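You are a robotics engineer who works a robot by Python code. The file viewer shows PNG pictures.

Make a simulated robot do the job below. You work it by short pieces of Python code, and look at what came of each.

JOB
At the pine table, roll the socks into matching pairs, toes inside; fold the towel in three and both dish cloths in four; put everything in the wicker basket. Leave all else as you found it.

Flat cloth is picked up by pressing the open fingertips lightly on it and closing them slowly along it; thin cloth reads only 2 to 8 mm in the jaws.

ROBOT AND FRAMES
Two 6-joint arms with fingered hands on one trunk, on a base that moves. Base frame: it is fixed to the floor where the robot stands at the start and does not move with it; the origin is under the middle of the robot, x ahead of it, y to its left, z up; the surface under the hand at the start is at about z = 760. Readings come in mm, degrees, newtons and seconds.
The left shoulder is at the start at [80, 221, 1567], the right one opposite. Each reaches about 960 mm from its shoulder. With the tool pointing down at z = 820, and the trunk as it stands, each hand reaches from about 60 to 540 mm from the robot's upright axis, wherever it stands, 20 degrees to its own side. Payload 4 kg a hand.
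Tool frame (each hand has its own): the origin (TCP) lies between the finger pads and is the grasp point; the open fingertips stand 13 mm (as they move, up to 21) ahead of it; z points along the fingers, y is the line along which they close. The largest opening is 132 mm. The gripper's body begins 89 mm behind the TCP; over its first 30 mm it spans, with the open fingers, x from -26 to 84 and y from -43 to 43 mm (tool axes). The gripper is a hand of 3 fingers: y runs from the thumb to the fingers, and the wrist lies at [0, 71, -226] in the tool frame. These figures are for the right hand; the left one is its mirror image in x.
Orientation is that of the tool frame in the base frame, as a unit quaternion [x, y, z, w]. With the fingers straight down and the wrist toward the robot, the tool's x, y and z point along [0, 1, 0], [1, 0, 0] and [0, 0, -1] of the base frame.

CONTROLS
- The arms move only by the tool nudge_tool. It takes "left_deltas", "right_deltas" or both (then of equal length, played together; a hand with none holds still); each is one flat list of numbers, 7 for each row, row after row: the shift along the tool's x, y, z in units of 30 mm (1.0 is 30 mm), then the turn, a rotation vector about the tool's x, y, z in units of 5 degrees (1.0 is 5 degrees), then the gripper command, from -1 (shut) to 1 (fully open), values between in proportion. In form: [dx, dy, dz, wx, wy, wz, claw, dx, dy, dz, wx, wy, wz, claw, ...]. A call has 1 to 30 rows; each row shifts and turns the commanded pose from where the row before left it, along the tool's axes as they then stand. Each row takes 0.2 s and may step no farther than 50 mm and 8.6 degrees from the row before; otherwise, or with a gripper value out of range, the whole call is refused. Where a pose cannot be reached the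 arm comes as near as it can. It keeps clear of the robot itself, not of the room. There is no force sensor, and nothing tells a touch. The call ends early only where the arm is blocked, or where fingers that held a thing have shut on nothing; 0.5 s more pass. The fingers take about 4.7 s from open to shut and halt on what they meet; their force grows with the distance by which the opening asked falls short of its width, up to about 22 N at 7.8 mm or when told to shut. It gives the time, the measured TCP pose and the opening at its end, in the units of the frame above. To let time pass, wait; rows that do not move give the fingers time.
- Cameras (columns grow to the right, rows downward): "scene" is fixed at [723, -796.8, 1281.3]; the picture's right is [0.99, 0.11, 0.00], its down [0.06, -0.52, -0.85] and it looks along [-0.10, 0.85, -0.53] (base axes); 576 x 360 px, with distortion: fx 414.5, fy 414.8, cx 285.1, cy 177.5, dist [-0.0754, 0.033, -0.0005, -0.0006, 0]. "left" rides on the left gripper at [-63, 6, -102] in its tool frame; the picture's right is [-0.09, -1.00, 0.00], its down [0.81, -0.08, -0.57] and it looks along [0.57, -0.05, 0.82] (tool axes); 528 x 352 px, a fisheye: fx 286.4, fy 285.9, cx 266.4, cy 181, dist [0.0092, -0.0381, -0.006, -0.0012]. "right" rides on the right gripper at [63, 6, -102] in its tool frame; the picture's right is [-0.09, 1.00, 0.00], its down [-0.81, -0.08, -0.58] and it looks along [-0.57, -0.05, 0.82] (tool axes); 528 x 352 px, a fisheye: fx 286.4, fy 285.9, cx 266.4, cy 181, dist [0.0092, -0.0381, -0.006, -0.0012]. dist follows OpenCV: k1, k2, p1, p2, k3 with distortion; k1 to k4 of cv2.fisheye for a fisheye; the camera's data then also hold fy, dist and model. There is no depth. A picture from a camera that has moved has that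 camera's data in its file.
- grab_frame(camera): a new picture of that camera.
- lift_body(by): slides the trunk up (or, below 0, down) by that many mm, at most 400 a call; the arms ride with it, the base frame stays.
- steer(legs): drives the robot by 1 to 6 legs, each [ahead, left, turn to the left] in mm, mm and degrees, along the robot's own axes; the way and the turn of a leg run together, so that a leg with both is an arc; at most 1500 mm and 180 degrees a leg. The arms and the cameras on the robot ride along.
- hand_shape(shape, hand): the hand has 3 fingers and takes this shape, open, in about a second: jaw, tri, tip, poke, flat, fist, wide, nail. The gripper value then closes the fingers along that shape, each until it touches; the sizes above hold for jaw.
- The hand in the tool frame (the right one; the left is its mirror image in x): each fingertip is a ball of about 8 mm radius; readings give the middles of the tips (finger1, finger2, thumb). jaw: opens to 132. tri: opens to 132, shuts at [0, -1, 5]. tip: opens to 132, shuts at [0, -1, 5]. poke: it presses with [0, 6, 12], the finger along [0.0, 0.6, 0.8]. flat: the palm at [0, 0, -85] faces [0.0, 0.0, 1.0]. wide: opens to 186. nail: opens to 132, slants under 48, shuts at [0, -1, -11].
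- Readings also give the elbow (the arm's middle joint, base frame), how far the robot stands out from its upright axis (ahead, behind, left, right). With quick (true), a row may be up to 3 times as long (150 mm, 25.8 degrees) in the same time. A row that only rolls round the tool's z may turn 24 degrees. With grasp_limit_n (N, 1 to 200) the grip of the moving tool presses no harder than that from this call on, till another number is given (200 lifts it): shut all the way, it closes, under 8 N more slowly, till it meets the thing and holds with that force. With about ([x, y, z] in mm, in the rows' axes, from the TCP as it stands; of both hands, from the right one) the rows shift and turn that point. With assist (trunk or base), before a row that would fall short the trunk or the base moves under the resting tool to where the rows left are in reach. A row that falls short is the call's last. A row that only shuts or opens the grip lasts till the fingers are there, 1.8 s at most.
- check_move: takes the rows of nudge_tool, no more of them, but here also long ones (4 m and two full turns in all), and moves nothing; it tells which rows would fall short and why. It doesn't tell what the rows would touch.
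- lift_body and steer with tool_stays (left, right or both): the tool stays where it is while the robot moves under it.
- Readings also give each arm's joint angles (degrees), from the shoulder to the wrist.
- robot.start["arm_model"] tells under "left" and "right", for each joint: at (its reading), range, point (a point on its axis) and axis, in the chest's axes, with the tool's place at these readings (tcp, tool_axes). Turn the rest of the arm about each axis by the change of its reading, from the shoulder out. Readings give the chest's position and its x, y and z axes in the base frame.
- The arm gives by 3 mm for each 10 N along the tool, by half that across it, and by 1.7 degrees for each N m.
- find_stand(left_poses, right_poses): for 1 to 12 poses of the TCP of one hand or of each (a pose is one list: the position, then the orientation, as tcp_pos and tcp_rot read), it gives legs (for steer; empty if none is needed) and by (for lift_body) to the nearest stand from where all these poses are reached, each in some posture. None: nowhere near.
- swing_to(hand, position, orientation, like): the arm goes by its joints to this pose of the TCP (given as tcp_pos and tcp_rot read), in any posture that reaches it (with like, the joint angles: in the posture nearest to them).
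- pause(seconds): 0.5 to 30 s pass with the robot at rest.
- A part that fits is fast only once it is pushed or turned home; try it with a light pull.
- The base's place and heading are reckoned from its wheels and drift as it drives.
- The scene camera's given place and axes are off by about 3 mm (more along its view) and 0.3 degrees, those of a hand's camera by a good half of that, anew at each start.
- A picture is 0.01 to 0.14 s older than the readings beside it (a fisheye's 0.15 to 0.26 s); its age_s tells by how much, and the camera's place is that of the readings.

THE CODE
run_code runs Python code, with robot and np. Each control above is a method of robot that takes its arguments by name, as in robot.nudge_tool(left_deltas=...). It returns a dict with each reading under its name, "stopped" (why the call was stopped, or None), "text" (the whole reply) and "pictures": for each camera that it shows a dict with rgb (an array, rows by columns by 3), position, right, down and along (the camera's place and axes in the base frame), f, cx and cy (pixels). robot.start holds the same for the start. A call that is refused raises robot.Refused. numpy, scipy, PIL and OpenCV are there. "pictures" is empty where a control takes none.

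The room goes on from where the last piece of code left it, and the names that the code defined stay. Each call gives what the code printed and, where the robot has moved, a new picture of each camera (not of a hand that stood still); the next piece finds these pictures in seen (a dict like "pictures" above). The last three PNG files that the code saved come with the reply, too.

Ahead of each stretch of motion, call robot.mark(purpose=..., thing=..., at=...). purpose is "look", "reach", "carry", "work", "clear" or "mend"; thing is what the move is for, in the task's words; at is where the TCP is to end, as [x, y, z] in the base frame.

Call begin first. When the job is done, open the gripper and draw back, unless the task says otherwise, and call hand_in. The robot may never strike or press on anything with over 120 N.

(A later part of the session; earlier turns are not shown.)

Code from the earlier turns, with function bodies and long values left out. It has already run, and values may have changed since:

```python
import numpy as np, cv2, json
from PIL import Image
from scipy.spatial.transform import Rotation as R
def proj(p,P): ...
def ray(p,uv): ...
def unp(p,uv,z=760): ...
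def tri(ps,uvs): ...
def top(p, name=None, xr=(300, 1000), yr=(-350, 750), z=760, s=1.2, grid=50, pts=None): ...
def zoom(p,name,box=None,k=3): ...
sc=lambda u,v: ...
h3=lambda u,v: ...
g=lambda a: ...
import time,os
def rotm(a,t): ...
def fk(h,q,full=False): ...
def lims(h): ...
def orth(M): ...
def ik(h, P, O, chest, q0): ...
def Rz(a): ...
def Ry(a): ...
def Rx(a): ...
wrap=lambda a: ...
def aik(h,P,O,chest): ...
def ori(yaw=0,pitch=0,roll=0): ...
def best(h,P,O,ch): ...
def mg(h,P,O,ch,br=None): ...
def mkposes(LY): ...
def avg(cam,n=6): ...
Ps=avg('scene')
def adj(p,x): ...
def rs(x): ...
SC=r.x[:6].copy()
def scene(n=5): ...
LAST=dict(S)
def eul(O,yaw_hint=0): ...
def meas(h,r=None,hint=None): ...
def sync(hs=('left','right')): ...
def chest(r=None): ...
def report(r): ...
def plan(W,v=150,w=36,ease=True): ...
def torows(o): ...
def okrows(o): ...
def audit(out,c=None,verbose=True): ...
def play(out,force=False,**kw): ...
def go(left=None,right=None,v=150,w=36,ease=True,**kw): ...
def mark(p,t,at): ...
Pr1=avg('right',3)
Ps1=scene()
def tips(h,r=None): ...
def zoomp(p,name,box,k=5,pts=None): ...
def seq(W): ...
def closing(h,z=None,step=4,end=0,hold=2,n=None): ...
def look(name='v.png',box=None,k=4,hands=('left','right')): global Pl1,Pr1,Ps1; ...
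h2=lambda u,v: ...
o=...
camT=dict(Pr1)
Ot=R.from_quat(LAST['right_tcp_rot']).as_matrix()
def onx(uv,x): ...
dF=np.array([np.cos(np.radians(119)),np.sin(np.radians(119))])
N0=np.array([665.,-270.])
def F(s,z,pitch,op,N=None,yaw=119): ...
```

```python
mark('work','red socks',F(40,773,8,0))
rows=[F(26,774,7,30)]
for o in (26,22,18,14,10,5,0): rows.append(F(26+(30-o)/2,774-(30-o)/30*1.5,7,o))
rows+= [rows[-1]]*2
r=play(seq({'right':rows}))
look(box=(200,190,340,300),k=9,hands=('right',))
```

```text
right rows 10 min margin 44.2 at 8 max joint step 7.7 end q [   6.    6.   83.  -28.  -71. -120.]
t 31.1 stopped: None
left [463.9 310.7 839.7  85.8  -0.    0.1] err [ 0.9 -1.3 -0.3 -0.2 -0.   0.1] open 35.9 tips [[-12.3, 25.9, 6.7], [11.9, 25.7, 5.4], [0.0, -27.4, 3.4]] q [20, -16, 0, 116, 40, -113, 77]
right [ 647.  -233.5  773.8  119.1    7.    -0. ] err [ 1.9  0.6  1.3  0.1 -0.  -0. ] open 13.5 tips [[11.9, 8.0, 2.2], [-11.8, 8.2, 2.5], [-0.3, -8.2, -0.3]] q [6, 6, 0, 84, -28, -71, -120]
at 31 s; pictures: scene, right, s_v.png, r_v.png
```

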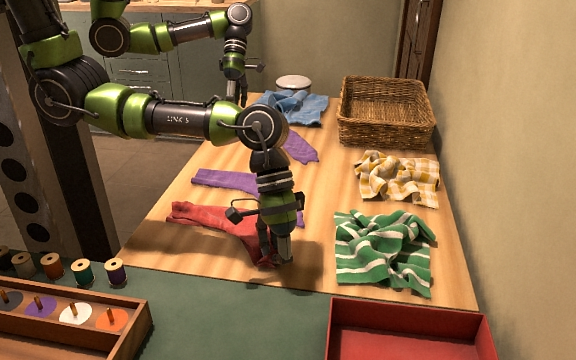

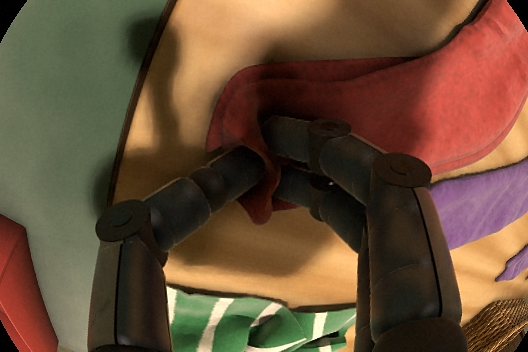

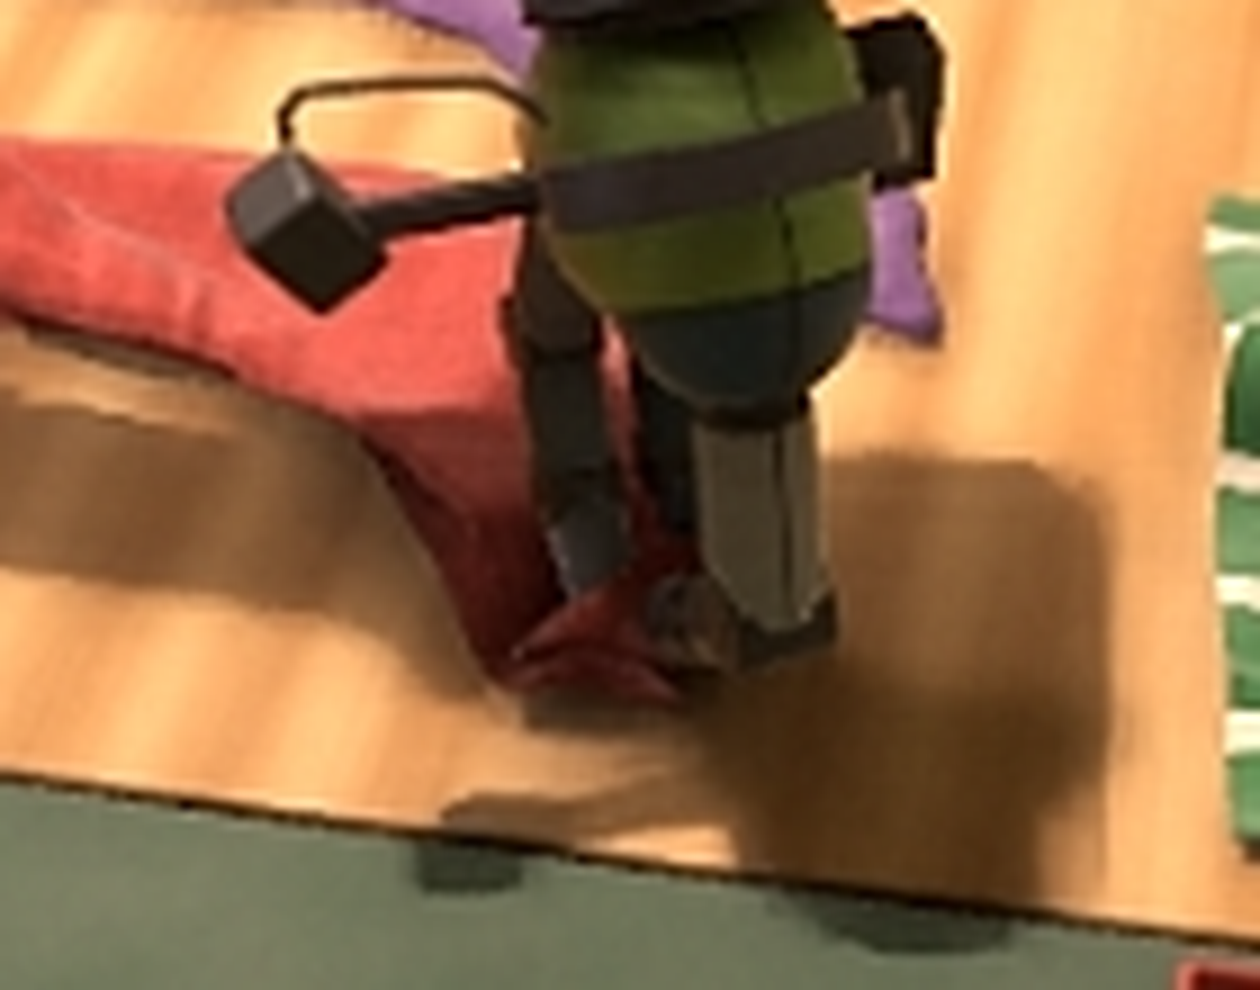

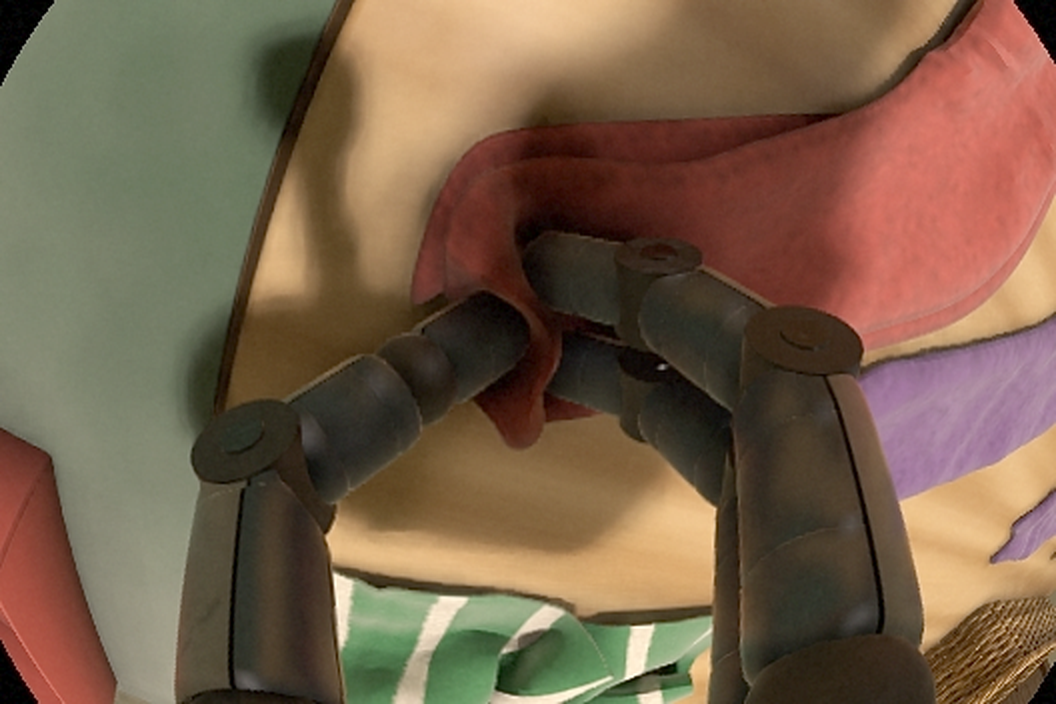

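```python
import shutil,importlib.util
print([(t,shutil.which(t)) for t in('gcc','cc','g++','clang','tcc')],[(m,importlib.util.find_spec(m) is not None) for m in('numba','matplotlib')])
```

```text
[('gcc', None), ('cc', None), ('g++', None), ('clang', None), ('tcc', None)] [('numba', False), ('matplotlib', False)]
at 31 s; pictures: none, as the robot has not moved
```

```python
r=go(right=[F(44,785,-10,0),F(52,793,-33,0),F(62,789,-50,0)],v=80)
look(box=(170,170,340,300),k=7,hands=('right',))
```

```text
right rows 9 min margin 31.5 at 9 max joint step 8.7 end q [-22.   1.  67. -93. -84. -68.]
t 33.7 stopped: None
left [464.  310.8 839.7  85.8  -0.    0.1] err [ 1.  -1.2 -0.3 -0.2 -0.   0.1] open 35.9 tips [[-12.3, 25.9, 6.7], [11.9, 25.7, 5.4], [0.0, -27.4, 3.4]] q [20, -16, 0, 116, 40, -113, 77]
right [ 635.7 -214.3  788.3  119.3  -50.     0.5] err [ 0.8  1.5 -0.7  0.3 -0.   0.5] open 12.2 tips [[11.8, 7.1, 2.2], [-11.7, 6.3, 2.5], [-0.3, -8.2, -0.3]] q [-22, 1, 0, 67, -92, -84, -68]
at 34 s; pictures: scene, right, s_v.png, r_v.png
```

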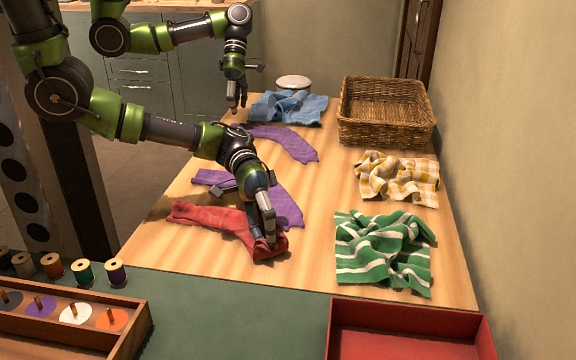

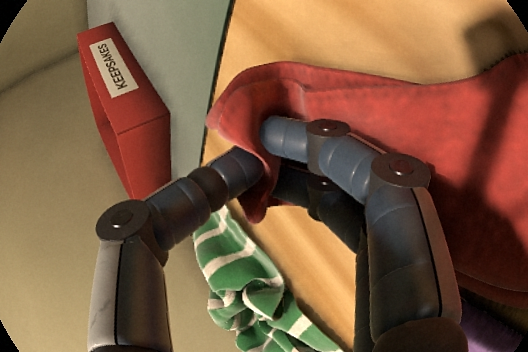

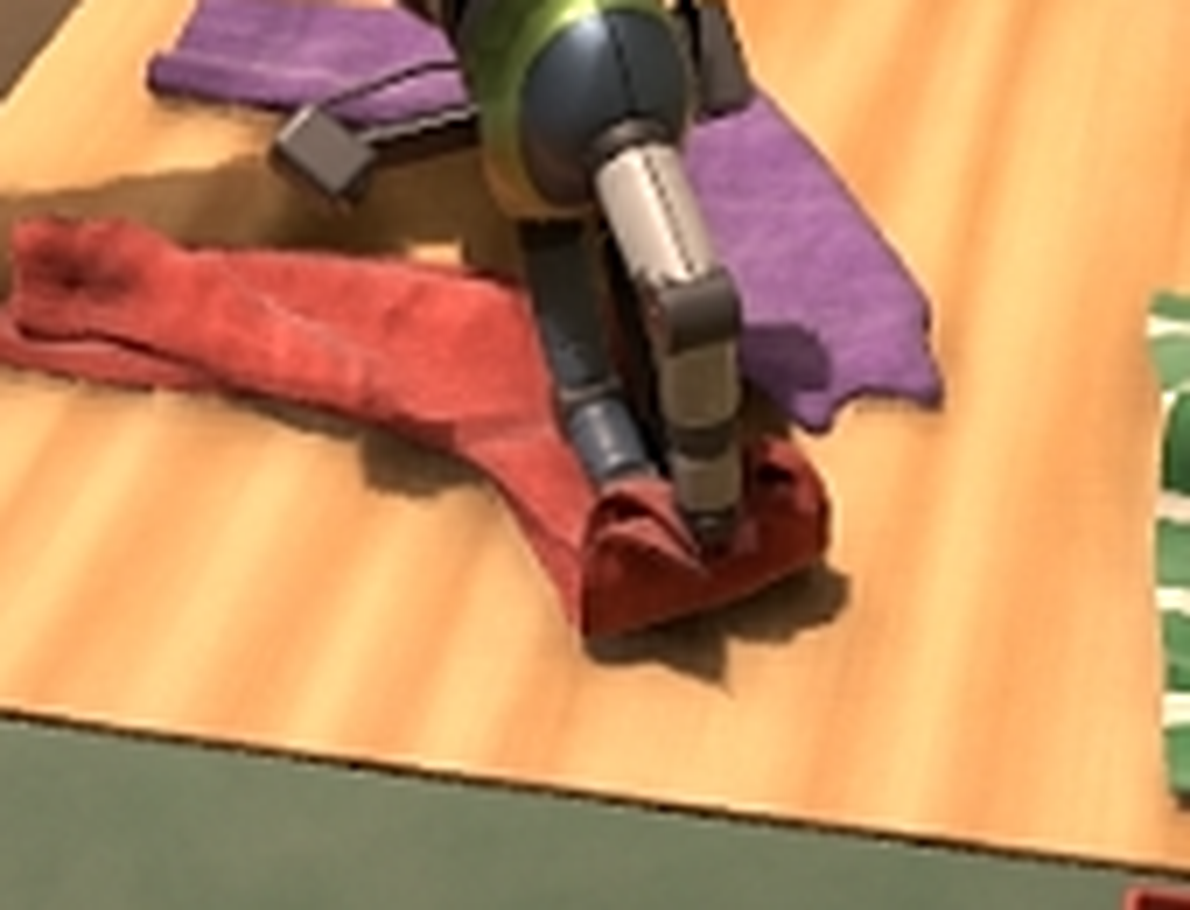

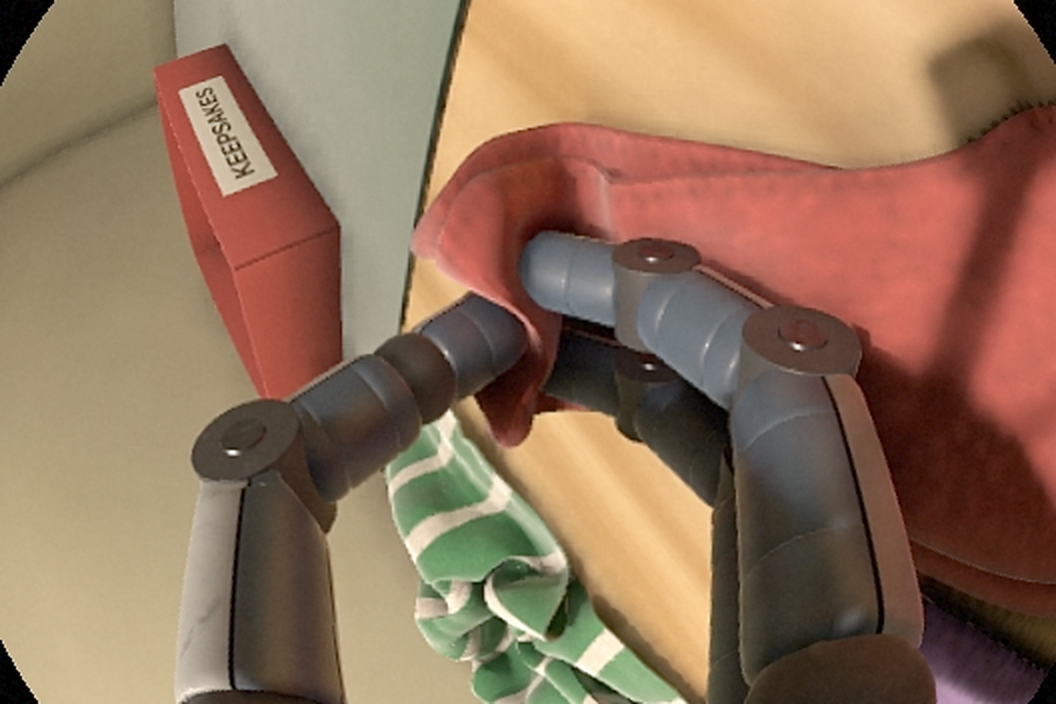

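```python
a=top(adj(Ps,SC),xr=(350,750),yr=(-320,50),z=764,s=2);b=top(Ps1,xr=(350,750),yr=(-320,50),z=764,s=2)
def redmask(a):
    a=a.astype(float);return ((a[...,0]>1.75*a[...,1])&(a[...,2]>0.62*a[...,1])&(a[...,0]>40)).astype(np.uint8)
cs,_=cv2.findContours(redmask(a),cv2.RETR_EXTERNAL,cv2.CHAIN_APPROX_NONE)
b=b.copy();cv2.drawContours(b,cs,-1,(0,255,255),1);Image.fromarray(b).save('a.png')
```

```text
at 34 s; pictures: a.png
```

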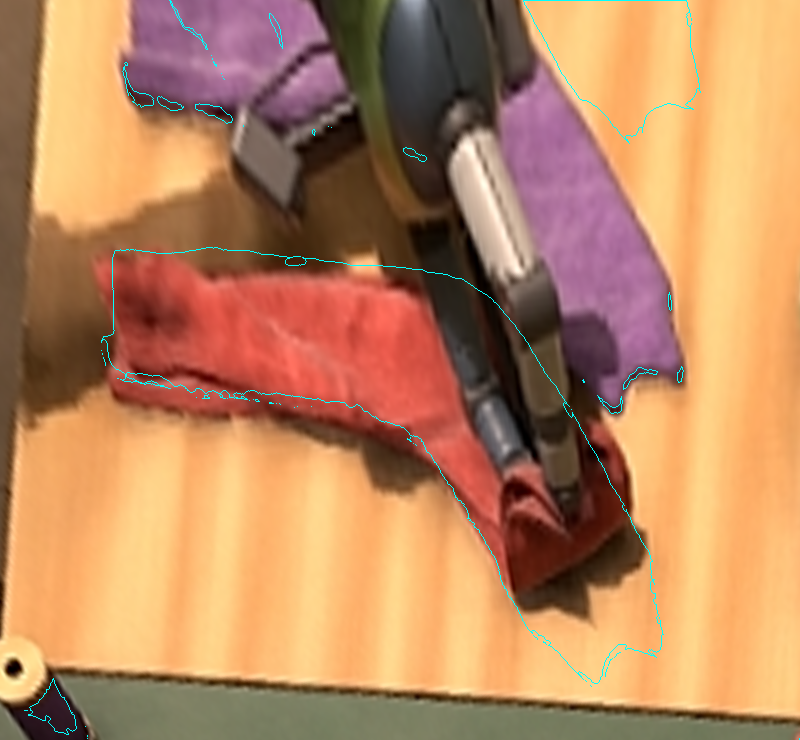

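```python
src=r'''
import numpy as np, scipy.linalg as sl
from PIL import Image, ImageDraw
def finger(op):
    t=op/2+7.5
    d=np.interp(op,[0,32,132],[21,35,68]);dz=np.interp(op,[0,32,132],[-14,-14,-15])
    m=np.interp(op,[0,32,132],[40,49,57]);mz=np.interp(op,[0,32,132],[-40,-43,-48])
    return np.array([[t,4],[d,dz],[m,mz],[33,-88]])
def hand(p):
    s,z,pt,op=p;a=np.radians(pt);ey=np.array([np.cos(a),np.sin(a)]);ez=np.array([np.sin(a),-np.cos(a)])
    f=finger(op);o=np.array([s,z-760.])
    return np.array([o+sg*f[:,:1]*ey+f[:,1:]*ez for sg in(1,-1)])
class Sim:
    def __init__(s,Lg=15,t=7,L=335,h=4.5,mut=.4,muc=.6,muf=1.0):
        s.h=h;s.t=t;s.n=int(L/h)+1;s.B=Lg**3;s.mut,s.muc,s.muf=mut,muc,muf
        s.x=np.c_[np.arange(s.n)*h,np.full(s.n,t/2)];s.v=np.zeros_like(s.x);s.dt=.012;s.p=None;s.frames=[]
        I,J=np.meshgrid(np.arange(s.n),np.arange(s.n-1),indexing='ij');s.far=(J>I+2)|(J<I-3)
    def contacts(s,x,H,mar):
        n=s.n;out=[]
        i=np.nonzero(x[:,1]<s.t/2+mar)[0];out.append(i)
        e=x[1:]-x[:-1];d=x[:,None]-x[None,:-1];u=np.clip((d*e).sum(-1)/(e*e).sum(-1),0,1);dd=((d-u[...,None]*e)**2).sum(-1)
        dd[~s.far]=1e9
        m=(dd<(s.t+mar)**2);m[:,1:]&=dd[:,1:]<=dd[:,:-1];m[:,:-1]&=dd[:,:-1]<dd[:,1:]
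        out.append(np.nonzero(m)[0:2]);return out
    def geo(s,x,H,C):
        # returns idx(k,3), w(k,3), normal, gap, mu, stiffness, obstacle id
        i=C[0];k=len(i);L=[(np.c_[i,i,i],np.tile([1.,0,0],(k,1)),np.tile([0,1.],(k,1)),x[i,1]-s.t/2,np.full(k,s.mut),np.zeros((k,2)))]
        i,j=C[1];e=x[j+1]-x[j];d=x[i]-x[j];u=np.clip((d*e).sum(-1)/(e*e).sum(-1),0,1);r=d-u[:,None]*e;l=np.linalg.norm(r,axis=1)+1e-9
        L.append((np.c_[i,j,j+1],np.c_[np.ones(len(i)),u-1,-u],r/l[:,None],l-s.t,np.full(len(i),s.muc),np.zeros((len(i),2))))
        if H is not None:
            for f in(0,1):
                A=H[f,:-1];e=H[f,1:]-A;d=x[:,None]-A;u=np.clip((d*e).sum(-1)/(e*e).sum(-1),0,1);r=d-u[...,None]*e;l=np.linalg.norm(r,axis=2)+1e-9
                b=l.argmin(1);a=np.arange(s.n);l=l[a,b];r=r[a,b];u=u[a,b];g=l-8-s.t/2;i=np.nonzero(g<1.5)[0]
                dH=s.dH[f];mv=dH[b[i]]*(1-u[i,None])+dH[b[i]+1]*u[i,None]
                L.append((np.c_[i,i,i],np.tile([1.,0,0],(len(i),1)),r[i]/l[i,None],g[i],np.full(len(i),s.muf),mv))
        return [np.concatenate(z) for z in zip(*L)]
    def step(s,p):
        H=hand(p) if p is not None else None
        if H is not None: s.dH=H-(hand(s.p) if s.p is not None else H)
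        s.p=p;x0=s.x;n=s.n;h=s.h;m=h/9810/s.dt**2*1.1;xt=x0+s.v*s.dt*.9;x=x0+s.v*s.dt*.9;ks=3000.;kc=120.
        ar=np.arange(n-1);a2=np.arange(n-2)
        for it in range(12):
            if it%4==0:C=s.contacts(x,H,2)
            e=x[1:]-x[:-1];l=np.linalg.norm(e,axis=1);T=e/l[:,None];Nn=np.c_[-T[:,1],T[:,0]]
            th=np.arctan2(T[:-1,0]*T[1:,1]-T[:-1,1]*T[1:,0],(T[:-1]*T[1:]).sum(1))
            idx,w,nr,g,mu,mv=s.geo(x,H,C);act=g<0.15;idx,w,nr,g,mu,mv=[z[act] for z in(idx,w,nr,g,mu,mv)];k=len(g)
            J=np.zeros((2*(n-1)+n-2+2*k,n,2));F=np.zeros(len(J));K=np.zeros(len(J))
            J[ar,ar]=-T;J[ar,ar+1]=T;F[ar]=ks*(l-h);K[ar]=ks;o=n-1
            J[o+ar,ar]=-Nn;J[o+ar,ar+1]=Nn;K[o+ar]=np.maximum(ks*(l-h)/l,0);o+=n-1
            G=Nn/l[:,None];J[o+a2,a2]=G[:-1];J[o+a2,a2+1]=-G[:-1]-G[1:];J[o+a2,a2+2]=G[1:];F[o+a2]=s.B/h*th;K[o+a2]=s.B/h;o+=n-2
            pen=np.maximum(-g,0);fn=kc*pen*(1+pen*pen);ak=np.arange(k);tg=np.c_[-nr[:,1],nr[:,0]]
            for c in range(3):
                np.add.at(J,(o+ak,idx[:,c]),w[:,c,None]*nr);np.add.at(J,(o+k+ak,idx[:,c]),w[:,c,None]*tg)
            F[o+ak]=-fn;K[o+ak]=np.where(g<0,kc*(1+3*pen*pen),kc*.15)
            rel=(((x-x0)[idx]*w[...,None]).sum(1)-mv);us=(rel*tg).sum(1);kf=mu*fn/np.sqrt(us**2+.01**2)
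            F[o+k+ak]=kf*us;K[o+k+ak]=kf
            J=J.reshape(len(J),-1);gr=J.T@F+m*(x-xt).ravel();gr[1::2]+=h
            A=(J.T*K)@J;A[np.diag_indices(2*n)]+=m
            dx=-sl.cho_solve(sl.cho_factor(A,check_finite=False),gr,check_finite=False).reshape(n,2);mx=np.abs(dx).max()
            x=x+dx*min(1,1/max(mx,1e-9))
            if mx<.01 and it>1:break
        s.v=(x-x0)/s.dt;s.x=x
    def move(s,*ps,v=60,snap=True):
        for p in ps:
            p=np.array(p,float);a=np.array(s.p,float) if s.p is not None else p
            n=max(1,int(np.abs(hand(p)-hand(a))[:,:2].max()/v/s.dt))
            for u in np.linspace(0,1,n+1)[1:]: s.step(a+(p-a)*u)
            if snap:s.frames.append((s.x.copy(),p))
    def rest(s,t=.3):
        for _ in range(int(t/s.dt)):s.step(s.p)
        s.frames.append((s.x.copy(),s.p))
    def turn(s):
        e=np.diff(s.x,axis=0);a=np.unwrap(np.arctan2(e[:,1],e[:,0]));return np.degrees(a[-1]-a).max()
def sheet(rows,name,t=7,W=150,Hh=95,k=1.25):
    nc=max(len(r) for r in rows);im=Image.new('RGB',(int(W*k*nc),int(Hh*k*len(rows))),'white')
    for i,fr in enumerate(rows):
        for j,(x,p) in enumerate(fr):
            c=Image.new('RGB',(int(W*k),int(Hh*k)),'white');d=ImageDraw.Draw(c);s0=min(x[:,0].min(),p[0]-20)-30
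            f=lambda q:[((a-s0)*k,(Hh-8-b)*k) for a,b in q]
            for g in range(-100,400,20): d.line(f([(g,0),(g,90)]),fill=(225,225,225));d.text(f([(g-4,1)])[0],str(g) if g%40==0 else '',fill='black')
            d.line(f([(-99,0),(500,0)]),fill='black')
            for Hf,col in zip(hand(p),((90,90,200),(60,160,60))):
                d.line(f(Hf),fill=col,width=int(16*k))
                for u,v in f(Hf):d.ellipse([u-8*k,v-8*k,u+8*k,v+8*k],fill=col)
            d.line(f(x),fill=(230,110,100),width=int((t-1.5)*k),joint='curve');d.line(f(x),fill=(120,0,0),width=1)
            d.rectangle([0,0,c.size[0]-1,c.size[1]-1],outline='black');im.paste(c,(int(W*k*j),int(Hh*k*i)))
    im.save(name)
'''
open('strip.py','w').write(src)
ns={};exec(src,ns);Sim,sheet,hand2=ns['Sim'],ns['sheet'],ns['hand']
import copy
t0=time.time();base={}
for Lg in(12,20):
    s=Sim(Lg);s.x[:,1]+=3*np.exp(-((s.x[:,0]-22)/10)**2)
    s.move((26,790,7,30),(26,775,7,30),snap=False);s.move((33,774.5,7,22),v=25,snap=False);s.move((39,774,7,11),v=25)
    s.move((44,785,-10,11),(52,793,-33,11),(62,789,-50,11));base[Lg]=s;print(time.time()-t0)
sheet([s.frames for s in base.values()],'a.png',k=2)
```

```text
0.46665382385253906
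0.9013638496398926
at 34 s; pictures: a.png
```

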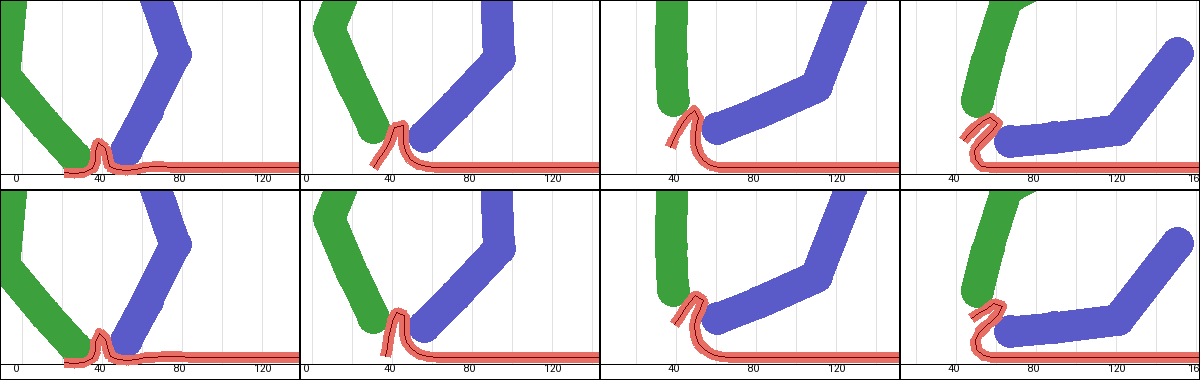

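```python
def tp(T,Fi):
    T=np.array(T,float);Fi=np.array(Fi,float);d=Fi-T;a=np.arctan2(d[1],d[0]);m=(T+Fi)/2-4*np.array([np.sin(a),-np.cos(a)])
    return (m[0],m[1]+760,np.degrees(a),np.linalg.norm(d)-15)
for Lg in(16,26):
    s=Sim(Lg);s.x[:,1]+=3*np.exp(-((s.x[:,0]-22)/10)**2)
    s.move((26,790,7,30),(26,775,7,30),snap=False);s.move((33,774.5,7,22),v=25,snap=False);s.move((39,774,7,11),v=25)
    s.move((44,785,-10,11),(52,793,-33,11),(62,789,-50,11));base[Lg]=s
rows=[]
for Lg in(12,16,20,26):
  for adv in(72,100):
    s=copy.deepcopy(base[Lg]);s.frames=[]
    s.move((adv,790,-50,11));s.move((adv+5,795,-40,26));s.move((adv+20,805,-15,45));s.move((adv+15,830,0,50));s.rest(.6)
    rows.append(s.frames)
sheet(rows,'a.png',k=1.2)
```

```text
at 34 s; pictures: a.png
```

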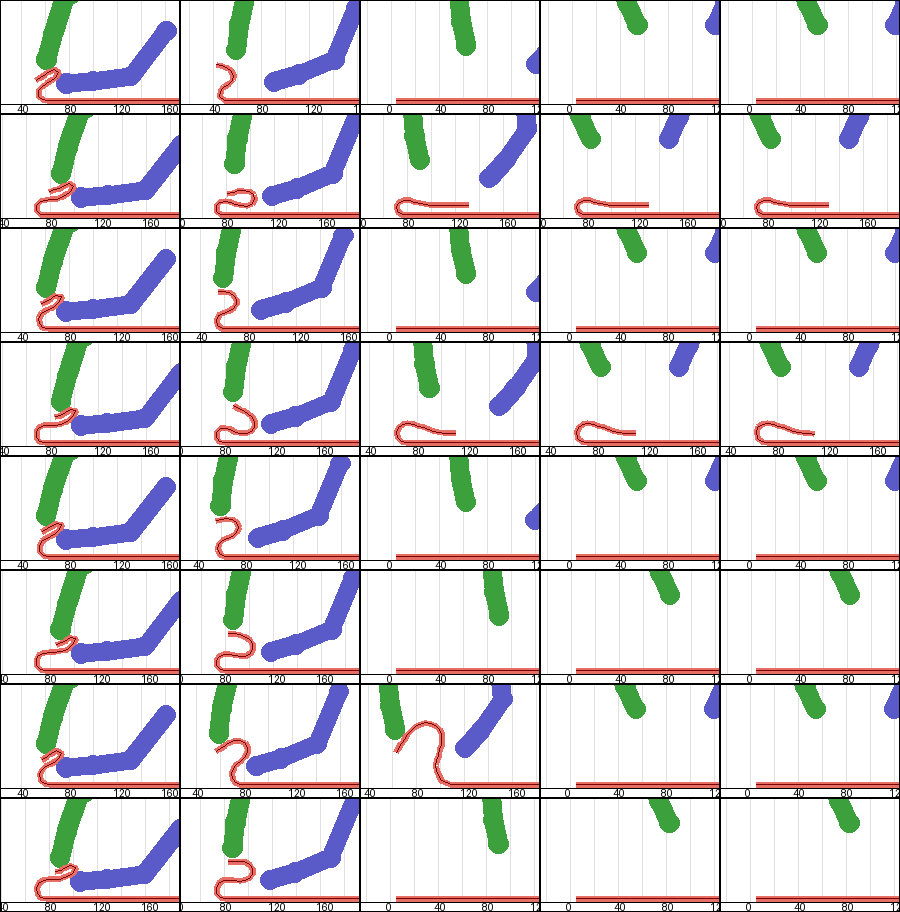

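```python
def core(s):
    x=s.x;m=x[:,1]>s.t*1.3
    if not m.any(): return 0,0,0
    return x[:,0].min()-s.t/2,x[m,0].max()+s.t/2,x[:,1].max()+s.t/2
def cycle(s,sq=9,snap=True):
    # start: thumb holds on top, fingers out in front
    b,f,H=core(s);T=hand2(s.p)[1,0];c=(b+f)/2;top=T[1]
    s.move(tp(T,(max(f+6,T[0]+22),top+6)),snap=False)
    s.move(tp((c-12,top+1),(c+5,top+2)),snap=False) if False else None
    s.move(tp(T,(T[0]+16,top)),snap=snap)
    Fi=np.array([T[0]+16,top-1])
    s.move(tp((T[0]-8,top+9),Fi),tp((b-14,top),Fi),snap=False)
    b,f,H=core(s)
    s.move(tp((b-11,9),Fi),snap=snap)
    T=np.array([b+sq-8,9.]);s.move(tp(T,Fi+[2,-2]),snap=snap);Fi=Fi+[2,-2]
    m=(T+Fi)/2;d=Fi-T;a0=np.arctan2(d[1],d[0]);r=np.linalg.norm(d)/2
    for u in np.linspace(0,1,7)[1:]:
        a=a0+(np.radians(-52)-a0)*u;e=np.array([np.cos(a),np.sin(a)])*r
        mm=np.array([m[0]+(a0-a)*(r+2),max(m[1]+4*np.sin(np.pi*u),17-e[1] if a<0 else 0)])
        s.move(tp(mm-e,mm+e),snap=snap and u in(.5,1))
    b,f,H=core(s);T=mm-e;T=T+[10,-3]
    s.move(tp(T,(max(f+14,T[0]+25),18)),snap=snap)
rows=[]
for Lg in(12,20,26):
    s=copy.deepcopy(base[Lg]);s.frames=[]
    s.move(tp((62,34),(80,17)),tp((62,30),(98,18)))
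    cycle(s);rows.append(s.frames);s.frames=[];cycle(s);rows.append(s.frames);print(core(s),s.turn())
sheet(rows,'a.png',k=1.3)
```

```text
(np.float64(62.46767142138985), np.float64(116.39175879932951), np.float64(18.48923138013943)) 196.55575541063064
(0, 0, 0) 0.0
(np.float64(99.89915934852078), np.float64(163.76471936680164), np.float64(45.56116039212575)) 187.1296263450243
at 34 s; pictures: a.png
```

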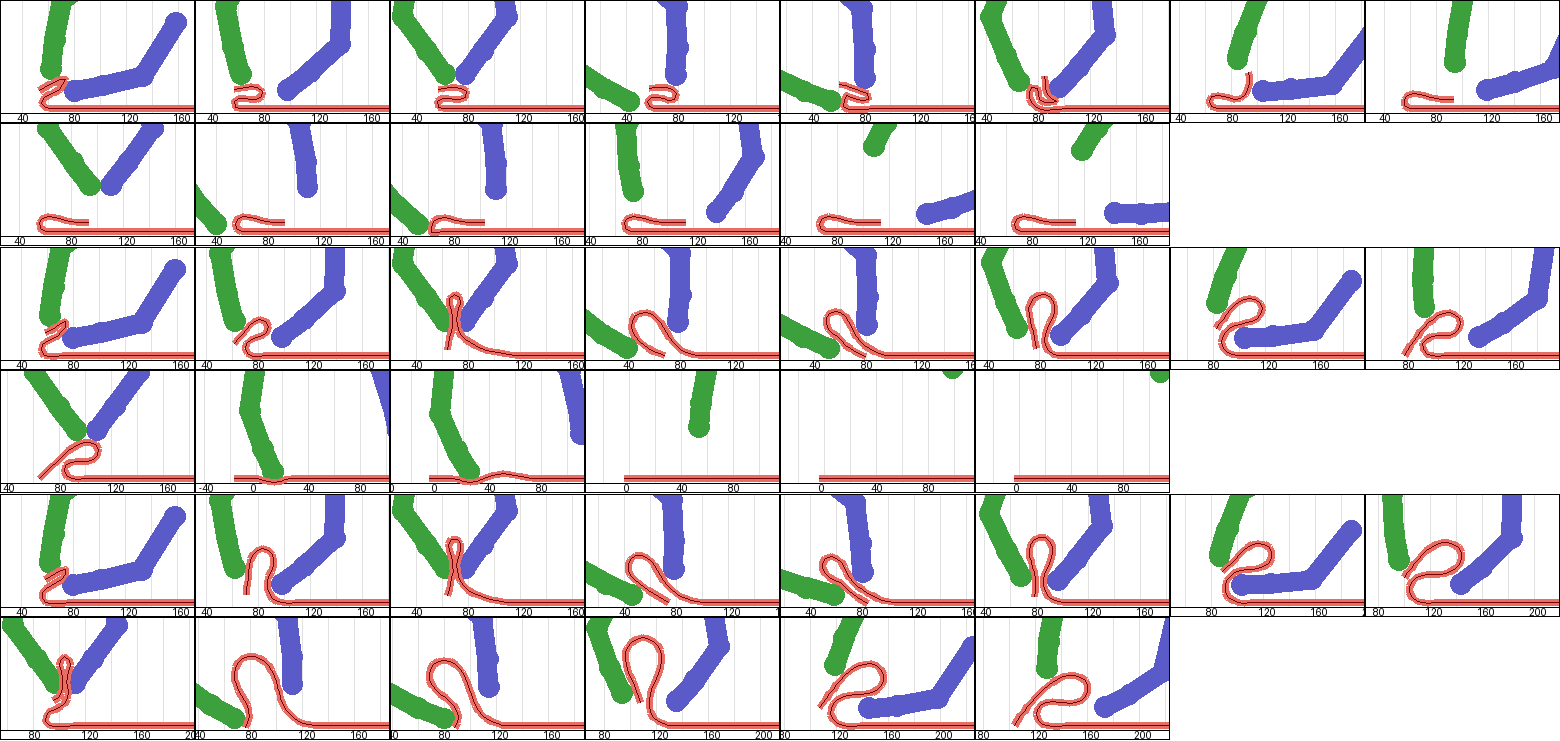

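```python
def ring(s):
    x=s.x;m=x[:,1]>s.t*1.2
    return x[:,0].min()-s.t/2,x[m,0].max()+s.t/2,x[:,1].max()+s.t/2
def turnover(s,T,Fi,end=-52,lift=3,roll=1.0,snap=True):
    T=np.array(T,float);Fi=np.array(Fi,float);m=(T+Fi)/2;d=Fi-T;a0=np.arctan2(d[1],d[0]);r=np.linalg.norm(d)/2
    for u in np.linspace(0,1,7)[1:]:
        a=a0+(np.radians(end)-a0)*u;e=np.array([np.cos(a),np.sin(a)])*r
        mm=np.array([m[0]+(a0-a)*(r-3)*roll,max(m[1]+lift*np.sin(np.pi*u),16-e[1] if a<0 else 0)])
        s.move(tp(mm-e,mm+e),snap=snap and u in(.5,1))
    return mm-e,mm+e
def release(s,T,Fi,push=14,snap=True):
    s.move(tp(T+[push,-2],Fi+[push+16,3]),snap=snap)
    s.move(tp(T+[push,22],Fi+[push+20,35]),snap=False);s.rest(.4)
st={};rows=[]
for Lg in(8,12,16):
    s=Sim(Lg);s.x[:,1]+=3*np.exp(-((s.x[:,0]-22)/10)**2)
    s.move((26,790,7,30),(26,775,7,30),snap=False);s.move((33,774.5,7,22),(39,774,7,11),v=25,snap=False)
    s.move((44,785,-10,11),(52,793,-33,11),(62,789,-50,11),(100,790,-50,11),(105,795,-40,26),(120,805,-15,45),(115,830,0,50),snap=False);s.rest(.6)
    st[Lg]=copy.deepcopy(s)
    b,f,H=ring(s);print(Lg,b,f,H)
    s.move(tp((b-12,45),(f+10,50)),snap=False);s.move(tp((b-12,9),(f+9,13.5)))
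    Fi=(f-8,13.5);T=(f-8-42,9);s.move(tp(T,Fi),v=40)
    T,Fi=turnover(s,T,Fi);release(s,T,Fi);rows.append(s.frames);print(ring(s),s.turn())
sheet(rows,'a.png',k=1.4)
```

```text
8 18.161725090152988 41.809804802013254 15.702402819054218
(np.float64(2.7579883222071118), np.float64(26.645708316865335), np.float64(15.687727318988406)) 34.637719320617244
12 66.6500319272828 133.91780167063249 18.514393930683703
(np.float64(61.15806080209404), np.float64(125.04649588913067), np.float64(18.46759416261773)) 195.9504613682483
16 58.278505340386054 114.3486970405113 22.241442974586317
Traceback (most recent call last):
  File "code28", line 24, in <module>
    T,Fi=turnover(s,T,Fi);release(s,T,Fi);rows.append(s.frames);print(ring(s),s.turn())
                                                                      ~~~~^^^
  File "code28", line 4, in ring
    return x[:,0].min()-s.t/2,x[m,0].max()+s.t/2,x[:,1].max()+s.t/2
                              ~~~~~~~~~~^^
ValueError: zero-size array to reduction operation maximum which has no identity
at 34 s; pictures: none, as the robot has not moved
```

```python
rows.append(s.frames) if len(rows)<3 else None
sheet(rows,'a.png',k=1.4)
```

```text
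at 34 s; pictures: a.png
```

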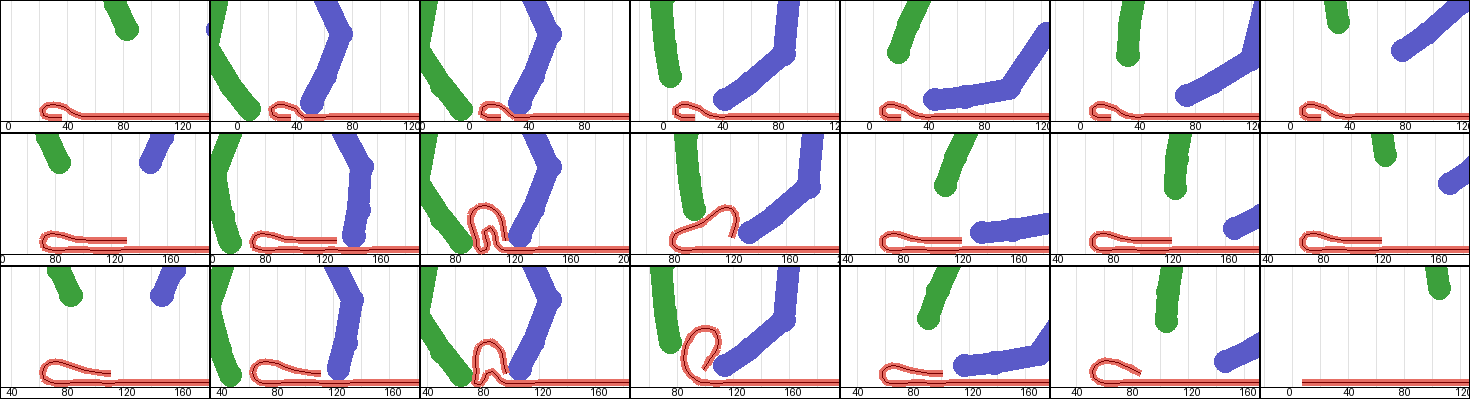

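```python
r=go(right=[F(88,789,-50,0)],v=70)
r=go(right=[F(90,792,-45,18),F(95,795,-38,30)],v=60)
look(box=(170,170,340,300),k=7,hands=('right',))
```

```text
right rows 3 min margin 27.5 at 3 max joint step 2.1 end q [-26.   0.  68. -91. -88. -68.]
t 35.0 stopped: None
left [464.  310.9 839.6  85.8  -0.    0.1] err [ 1.  -1.1 -0.4 -0.2 -0.   0.1] open 35.9 tips [[-12.3, 25.9, 6.7], [11.9, 25.7, 5.4], [0.0, -27.4, 3.4]] q [20, -16, 0, 116, 40, -113, 78]
right [ 622.8 -192.1  787.9  119.3  -49.9    0.6] err [ 0.5  0.9 -1.1  0.3  0.1  0.6] open 12.2 tips [[11.8, 7.1, 2.2], [-11.7, 6.3, 2.5], [-0.3, -8.2, -0.3]] q [-26, 0, 0, 68, -91, -88, -68]
right rows 7 min margin 27.5 at 0 max joint step 3.1 end q [-23.  -3.  80. -80. -82. -79.]
t 37.3 stopped: None
left [464.1 310.9 839.6  85.8  -0.    0.1] err [ 1.1 -1.1 -0.4 -0.2 -0.   0.1] open 35.9 tips [[-12.3, 25.9, 6.7], [11.9, 25.7, 5.4], [0.0, -27.4, 3.4]] q [20, -16, 0, 116, 40, -113, 78]
right [ 619.5 -185.6  794.5  118.8  -38.    -0.2] err [ 0.6  1.3 -0.5 -0.2 -0.  -0.2] open 29.9 tips [[12.2, 23.6, 5.1], [-12.7, 22.6, 5.5], [0.4, -24.6, 4.5]] q [-24, -3, 0, 80, -79, -82, -78]
at 38 s; pictures: scene, right, s_v.png, r_v.png
```

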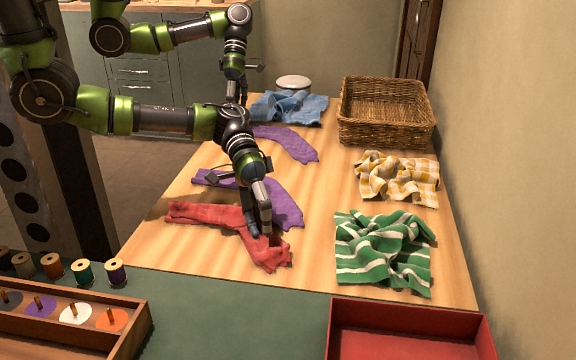

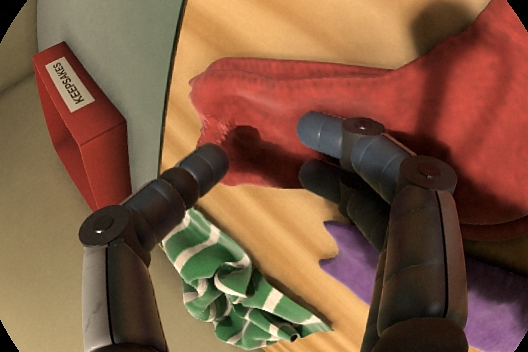

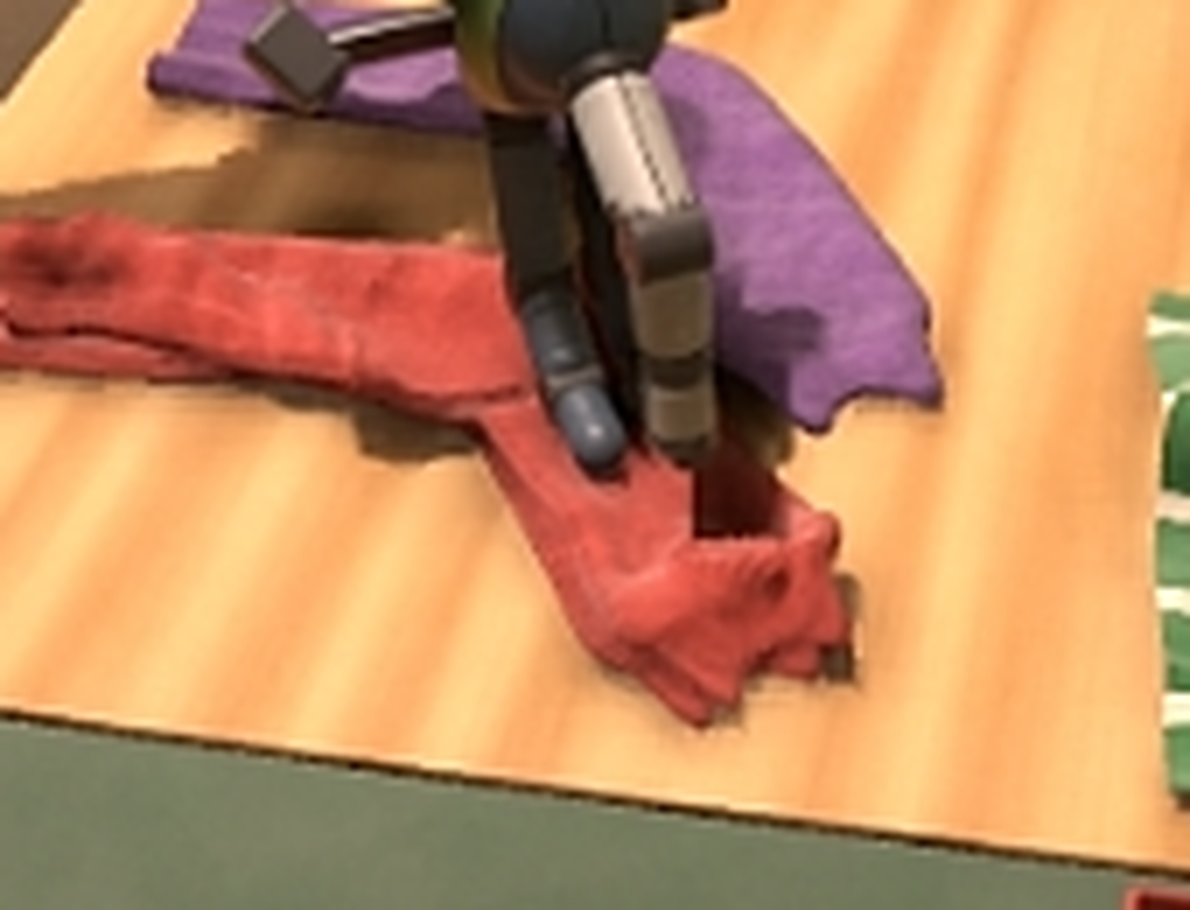

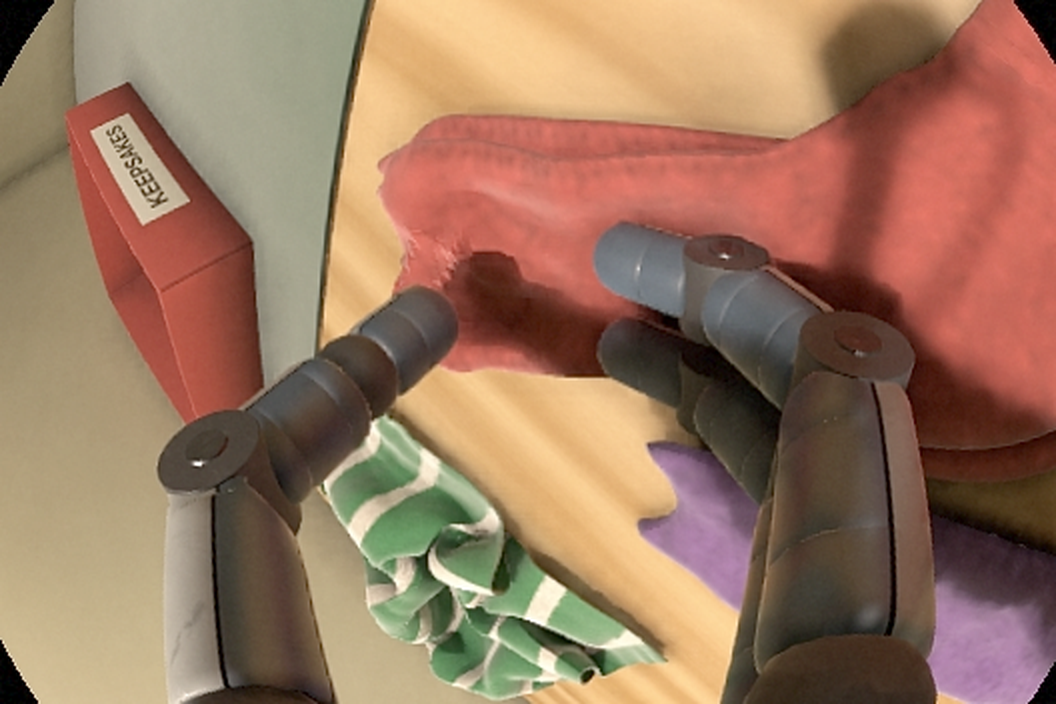

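```python
b=top(Ps1,xr=(350,750),yr=(-320,50),z=764,s=2).copy();cv2.drawContours(b,cs,-1,(0,255,255),1);Image.fromarray(b).save('a.png')
top(Pr1,'b.png',xr=(520,740),yr=(-320,-80),z=766,s=3.5)
```

```text
at 38 s; pictures: a.png, b.png
```

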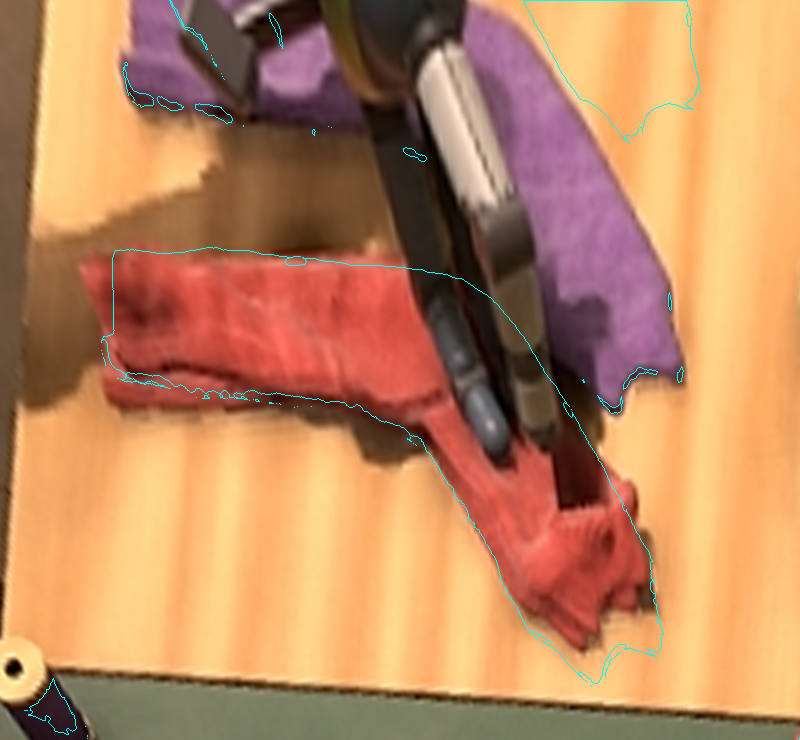

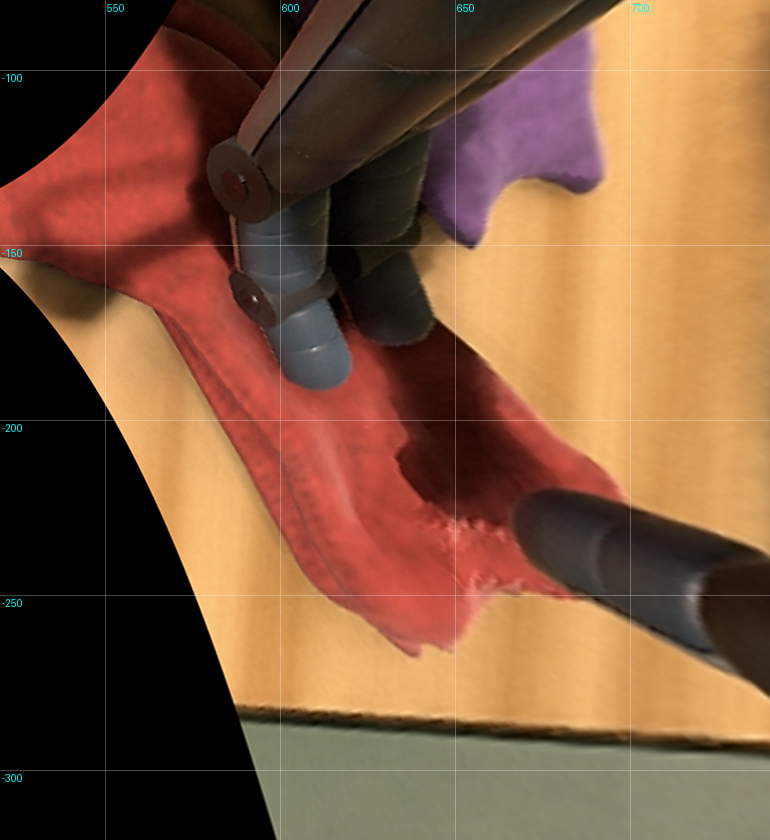

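```python
def omega(Lg,a=36,**kw):
    s=Sim(Lg,**kw)
    # toe end at foot on front side, up, apex, down on the back side, round the front jaw, base forward
    pts=[(3.5,14),(3.5,14+a-6),(5,14+a-2),(0,14+a+3),(-5,14+a-2),(-3.5,14+a-6),(-3.5,12),(-1,6),(5,3.5),(400,3.5)]
    pts=np.array(pts,float);L=np.r_[0,np.cumsum(np.linalg.norm(np.diff(pts,axis=0),axis=1))]
    u=np.arange(s.n)*s.h;s.x=np.c_[np.interp(u,L,pts[:,0]),np.interp(u,L,pts[:,1])]
    s.p=np.array(tp((-14,20),(14,20)));s.move(tp((-12.5,20),(12.5,20)),v=10,snap=False);s.rest(.2);return s
def ring(s):
    x=s.x;m=x[:,1]>s.t*1.2
    if not m.any():return 0,0,0
    return x[:,0].min()-s.t/2,x[m,0].max()+s.t/2,x[:,1].max()+s.t/2
def wind(s):
    e=np.diff(s.x,axis=0);a=np.unwrap(np.arctan2(e[:,1],e[:,0]));return round(float(np.degrees(a[-1]-a[0])))
rows=[]
for Lg in(14,20,28):
    s=omega(Lg)
    s.move((8,788,-25,10),snap=False);s.move((18,790,-50,10))
    s.move(tp((14,36),(50,18)));s.move(tp((30,36),(75,25)));s.move(tp((50,34),(90,45)));s.move(tp((65,33),(85,58)));s.move(tp((90,33),(107,53)));s.move(tp((120,35),(137,55)))
    print(wind(s));s.move(tp((120,70),(137,90)),snap=False);s.rest(.6);print(wind(s))
    rows.append(s.frames)
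sheet(rows,'a.png',k=1.25,W=140)
```

```text
180
180
244
242
249
250
at 38 s; pictures: a.png
```

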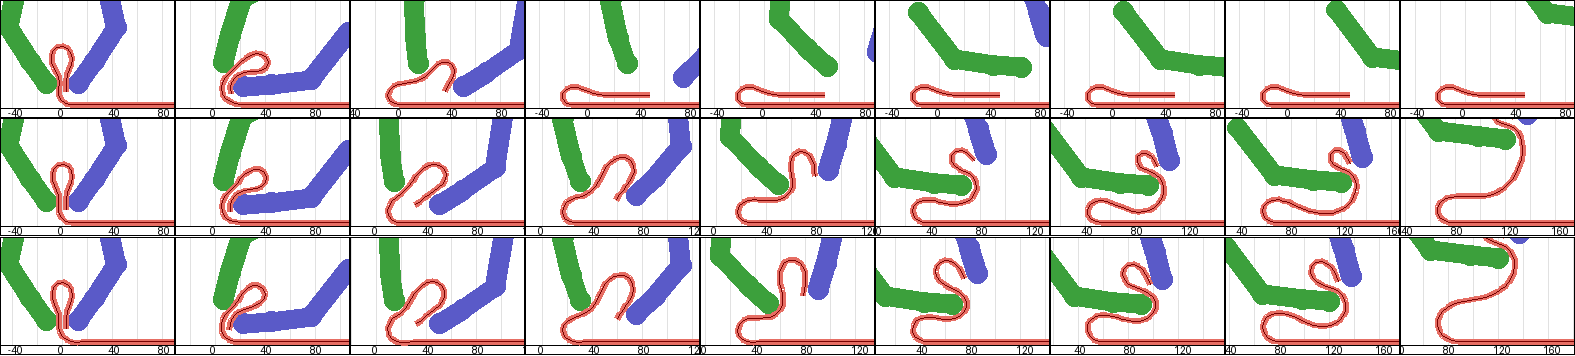

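```python
def omega(Lg,a=38,**kw):
    s=Sim(Lg,**kw);z0=45
    pts=[(3.5,z0+16-a),(3.5,z0+8),(4.5,z0+12),(0,z0+16),(-4.5,z0+12),(-3.5,z0+8),(-3.5,18),(0,9),(10,3.5),(400,3.5)]
    pts=np.array(pts,float);L=np.r_[0,np.cumsum(np.linalg.norm(np.diff(pts,axis=0),axis=1))]
    u=np.arange(s.n)*s.h;s.x=np.c_[np.interp(u,L,pts[:,0]),np.interp(u,L,pts[:,1])]
    s.p=np.array(tp((-14,z0),(14,z0)));s.move(tp((-12.5,z0),(12.5,z0)),v=10,snap=False);s.rest(.2);return s
def tb(B,pitch,op):
    "pose from back-jaw tip centre, pitch and opening"
    a=np.radians(pitch);return tp(B,np.array(B)+(op+15)*np.array([np.cos(a),np.sin(a)]))
rows=[]
for Lg in(12,16,22,28):
    s=omega(Lg)
    s.move((18,802,-30,10),snap=False);s.move((38,790,-52,10))
    s.move(tb((30,38),-35,22));s.move(tb((33,36),-10,32));s.move(tb((45,38),48,20),v=120);s.move(tb((80,42),50,20));s.move(tb((120,44),50,20));s.move(tb((165,46),50,20))
    w=wind(s);s.move(tb((170,80),50,20),snap=False);s.rest(.6);print(w,wind(s))
    rows.append(s.frames)
sheet(rows,'a.png',k=1.25,W=140)
```

```text
180 180
180 180
227 226
226 226
at 38 s; pictures: a.png
```

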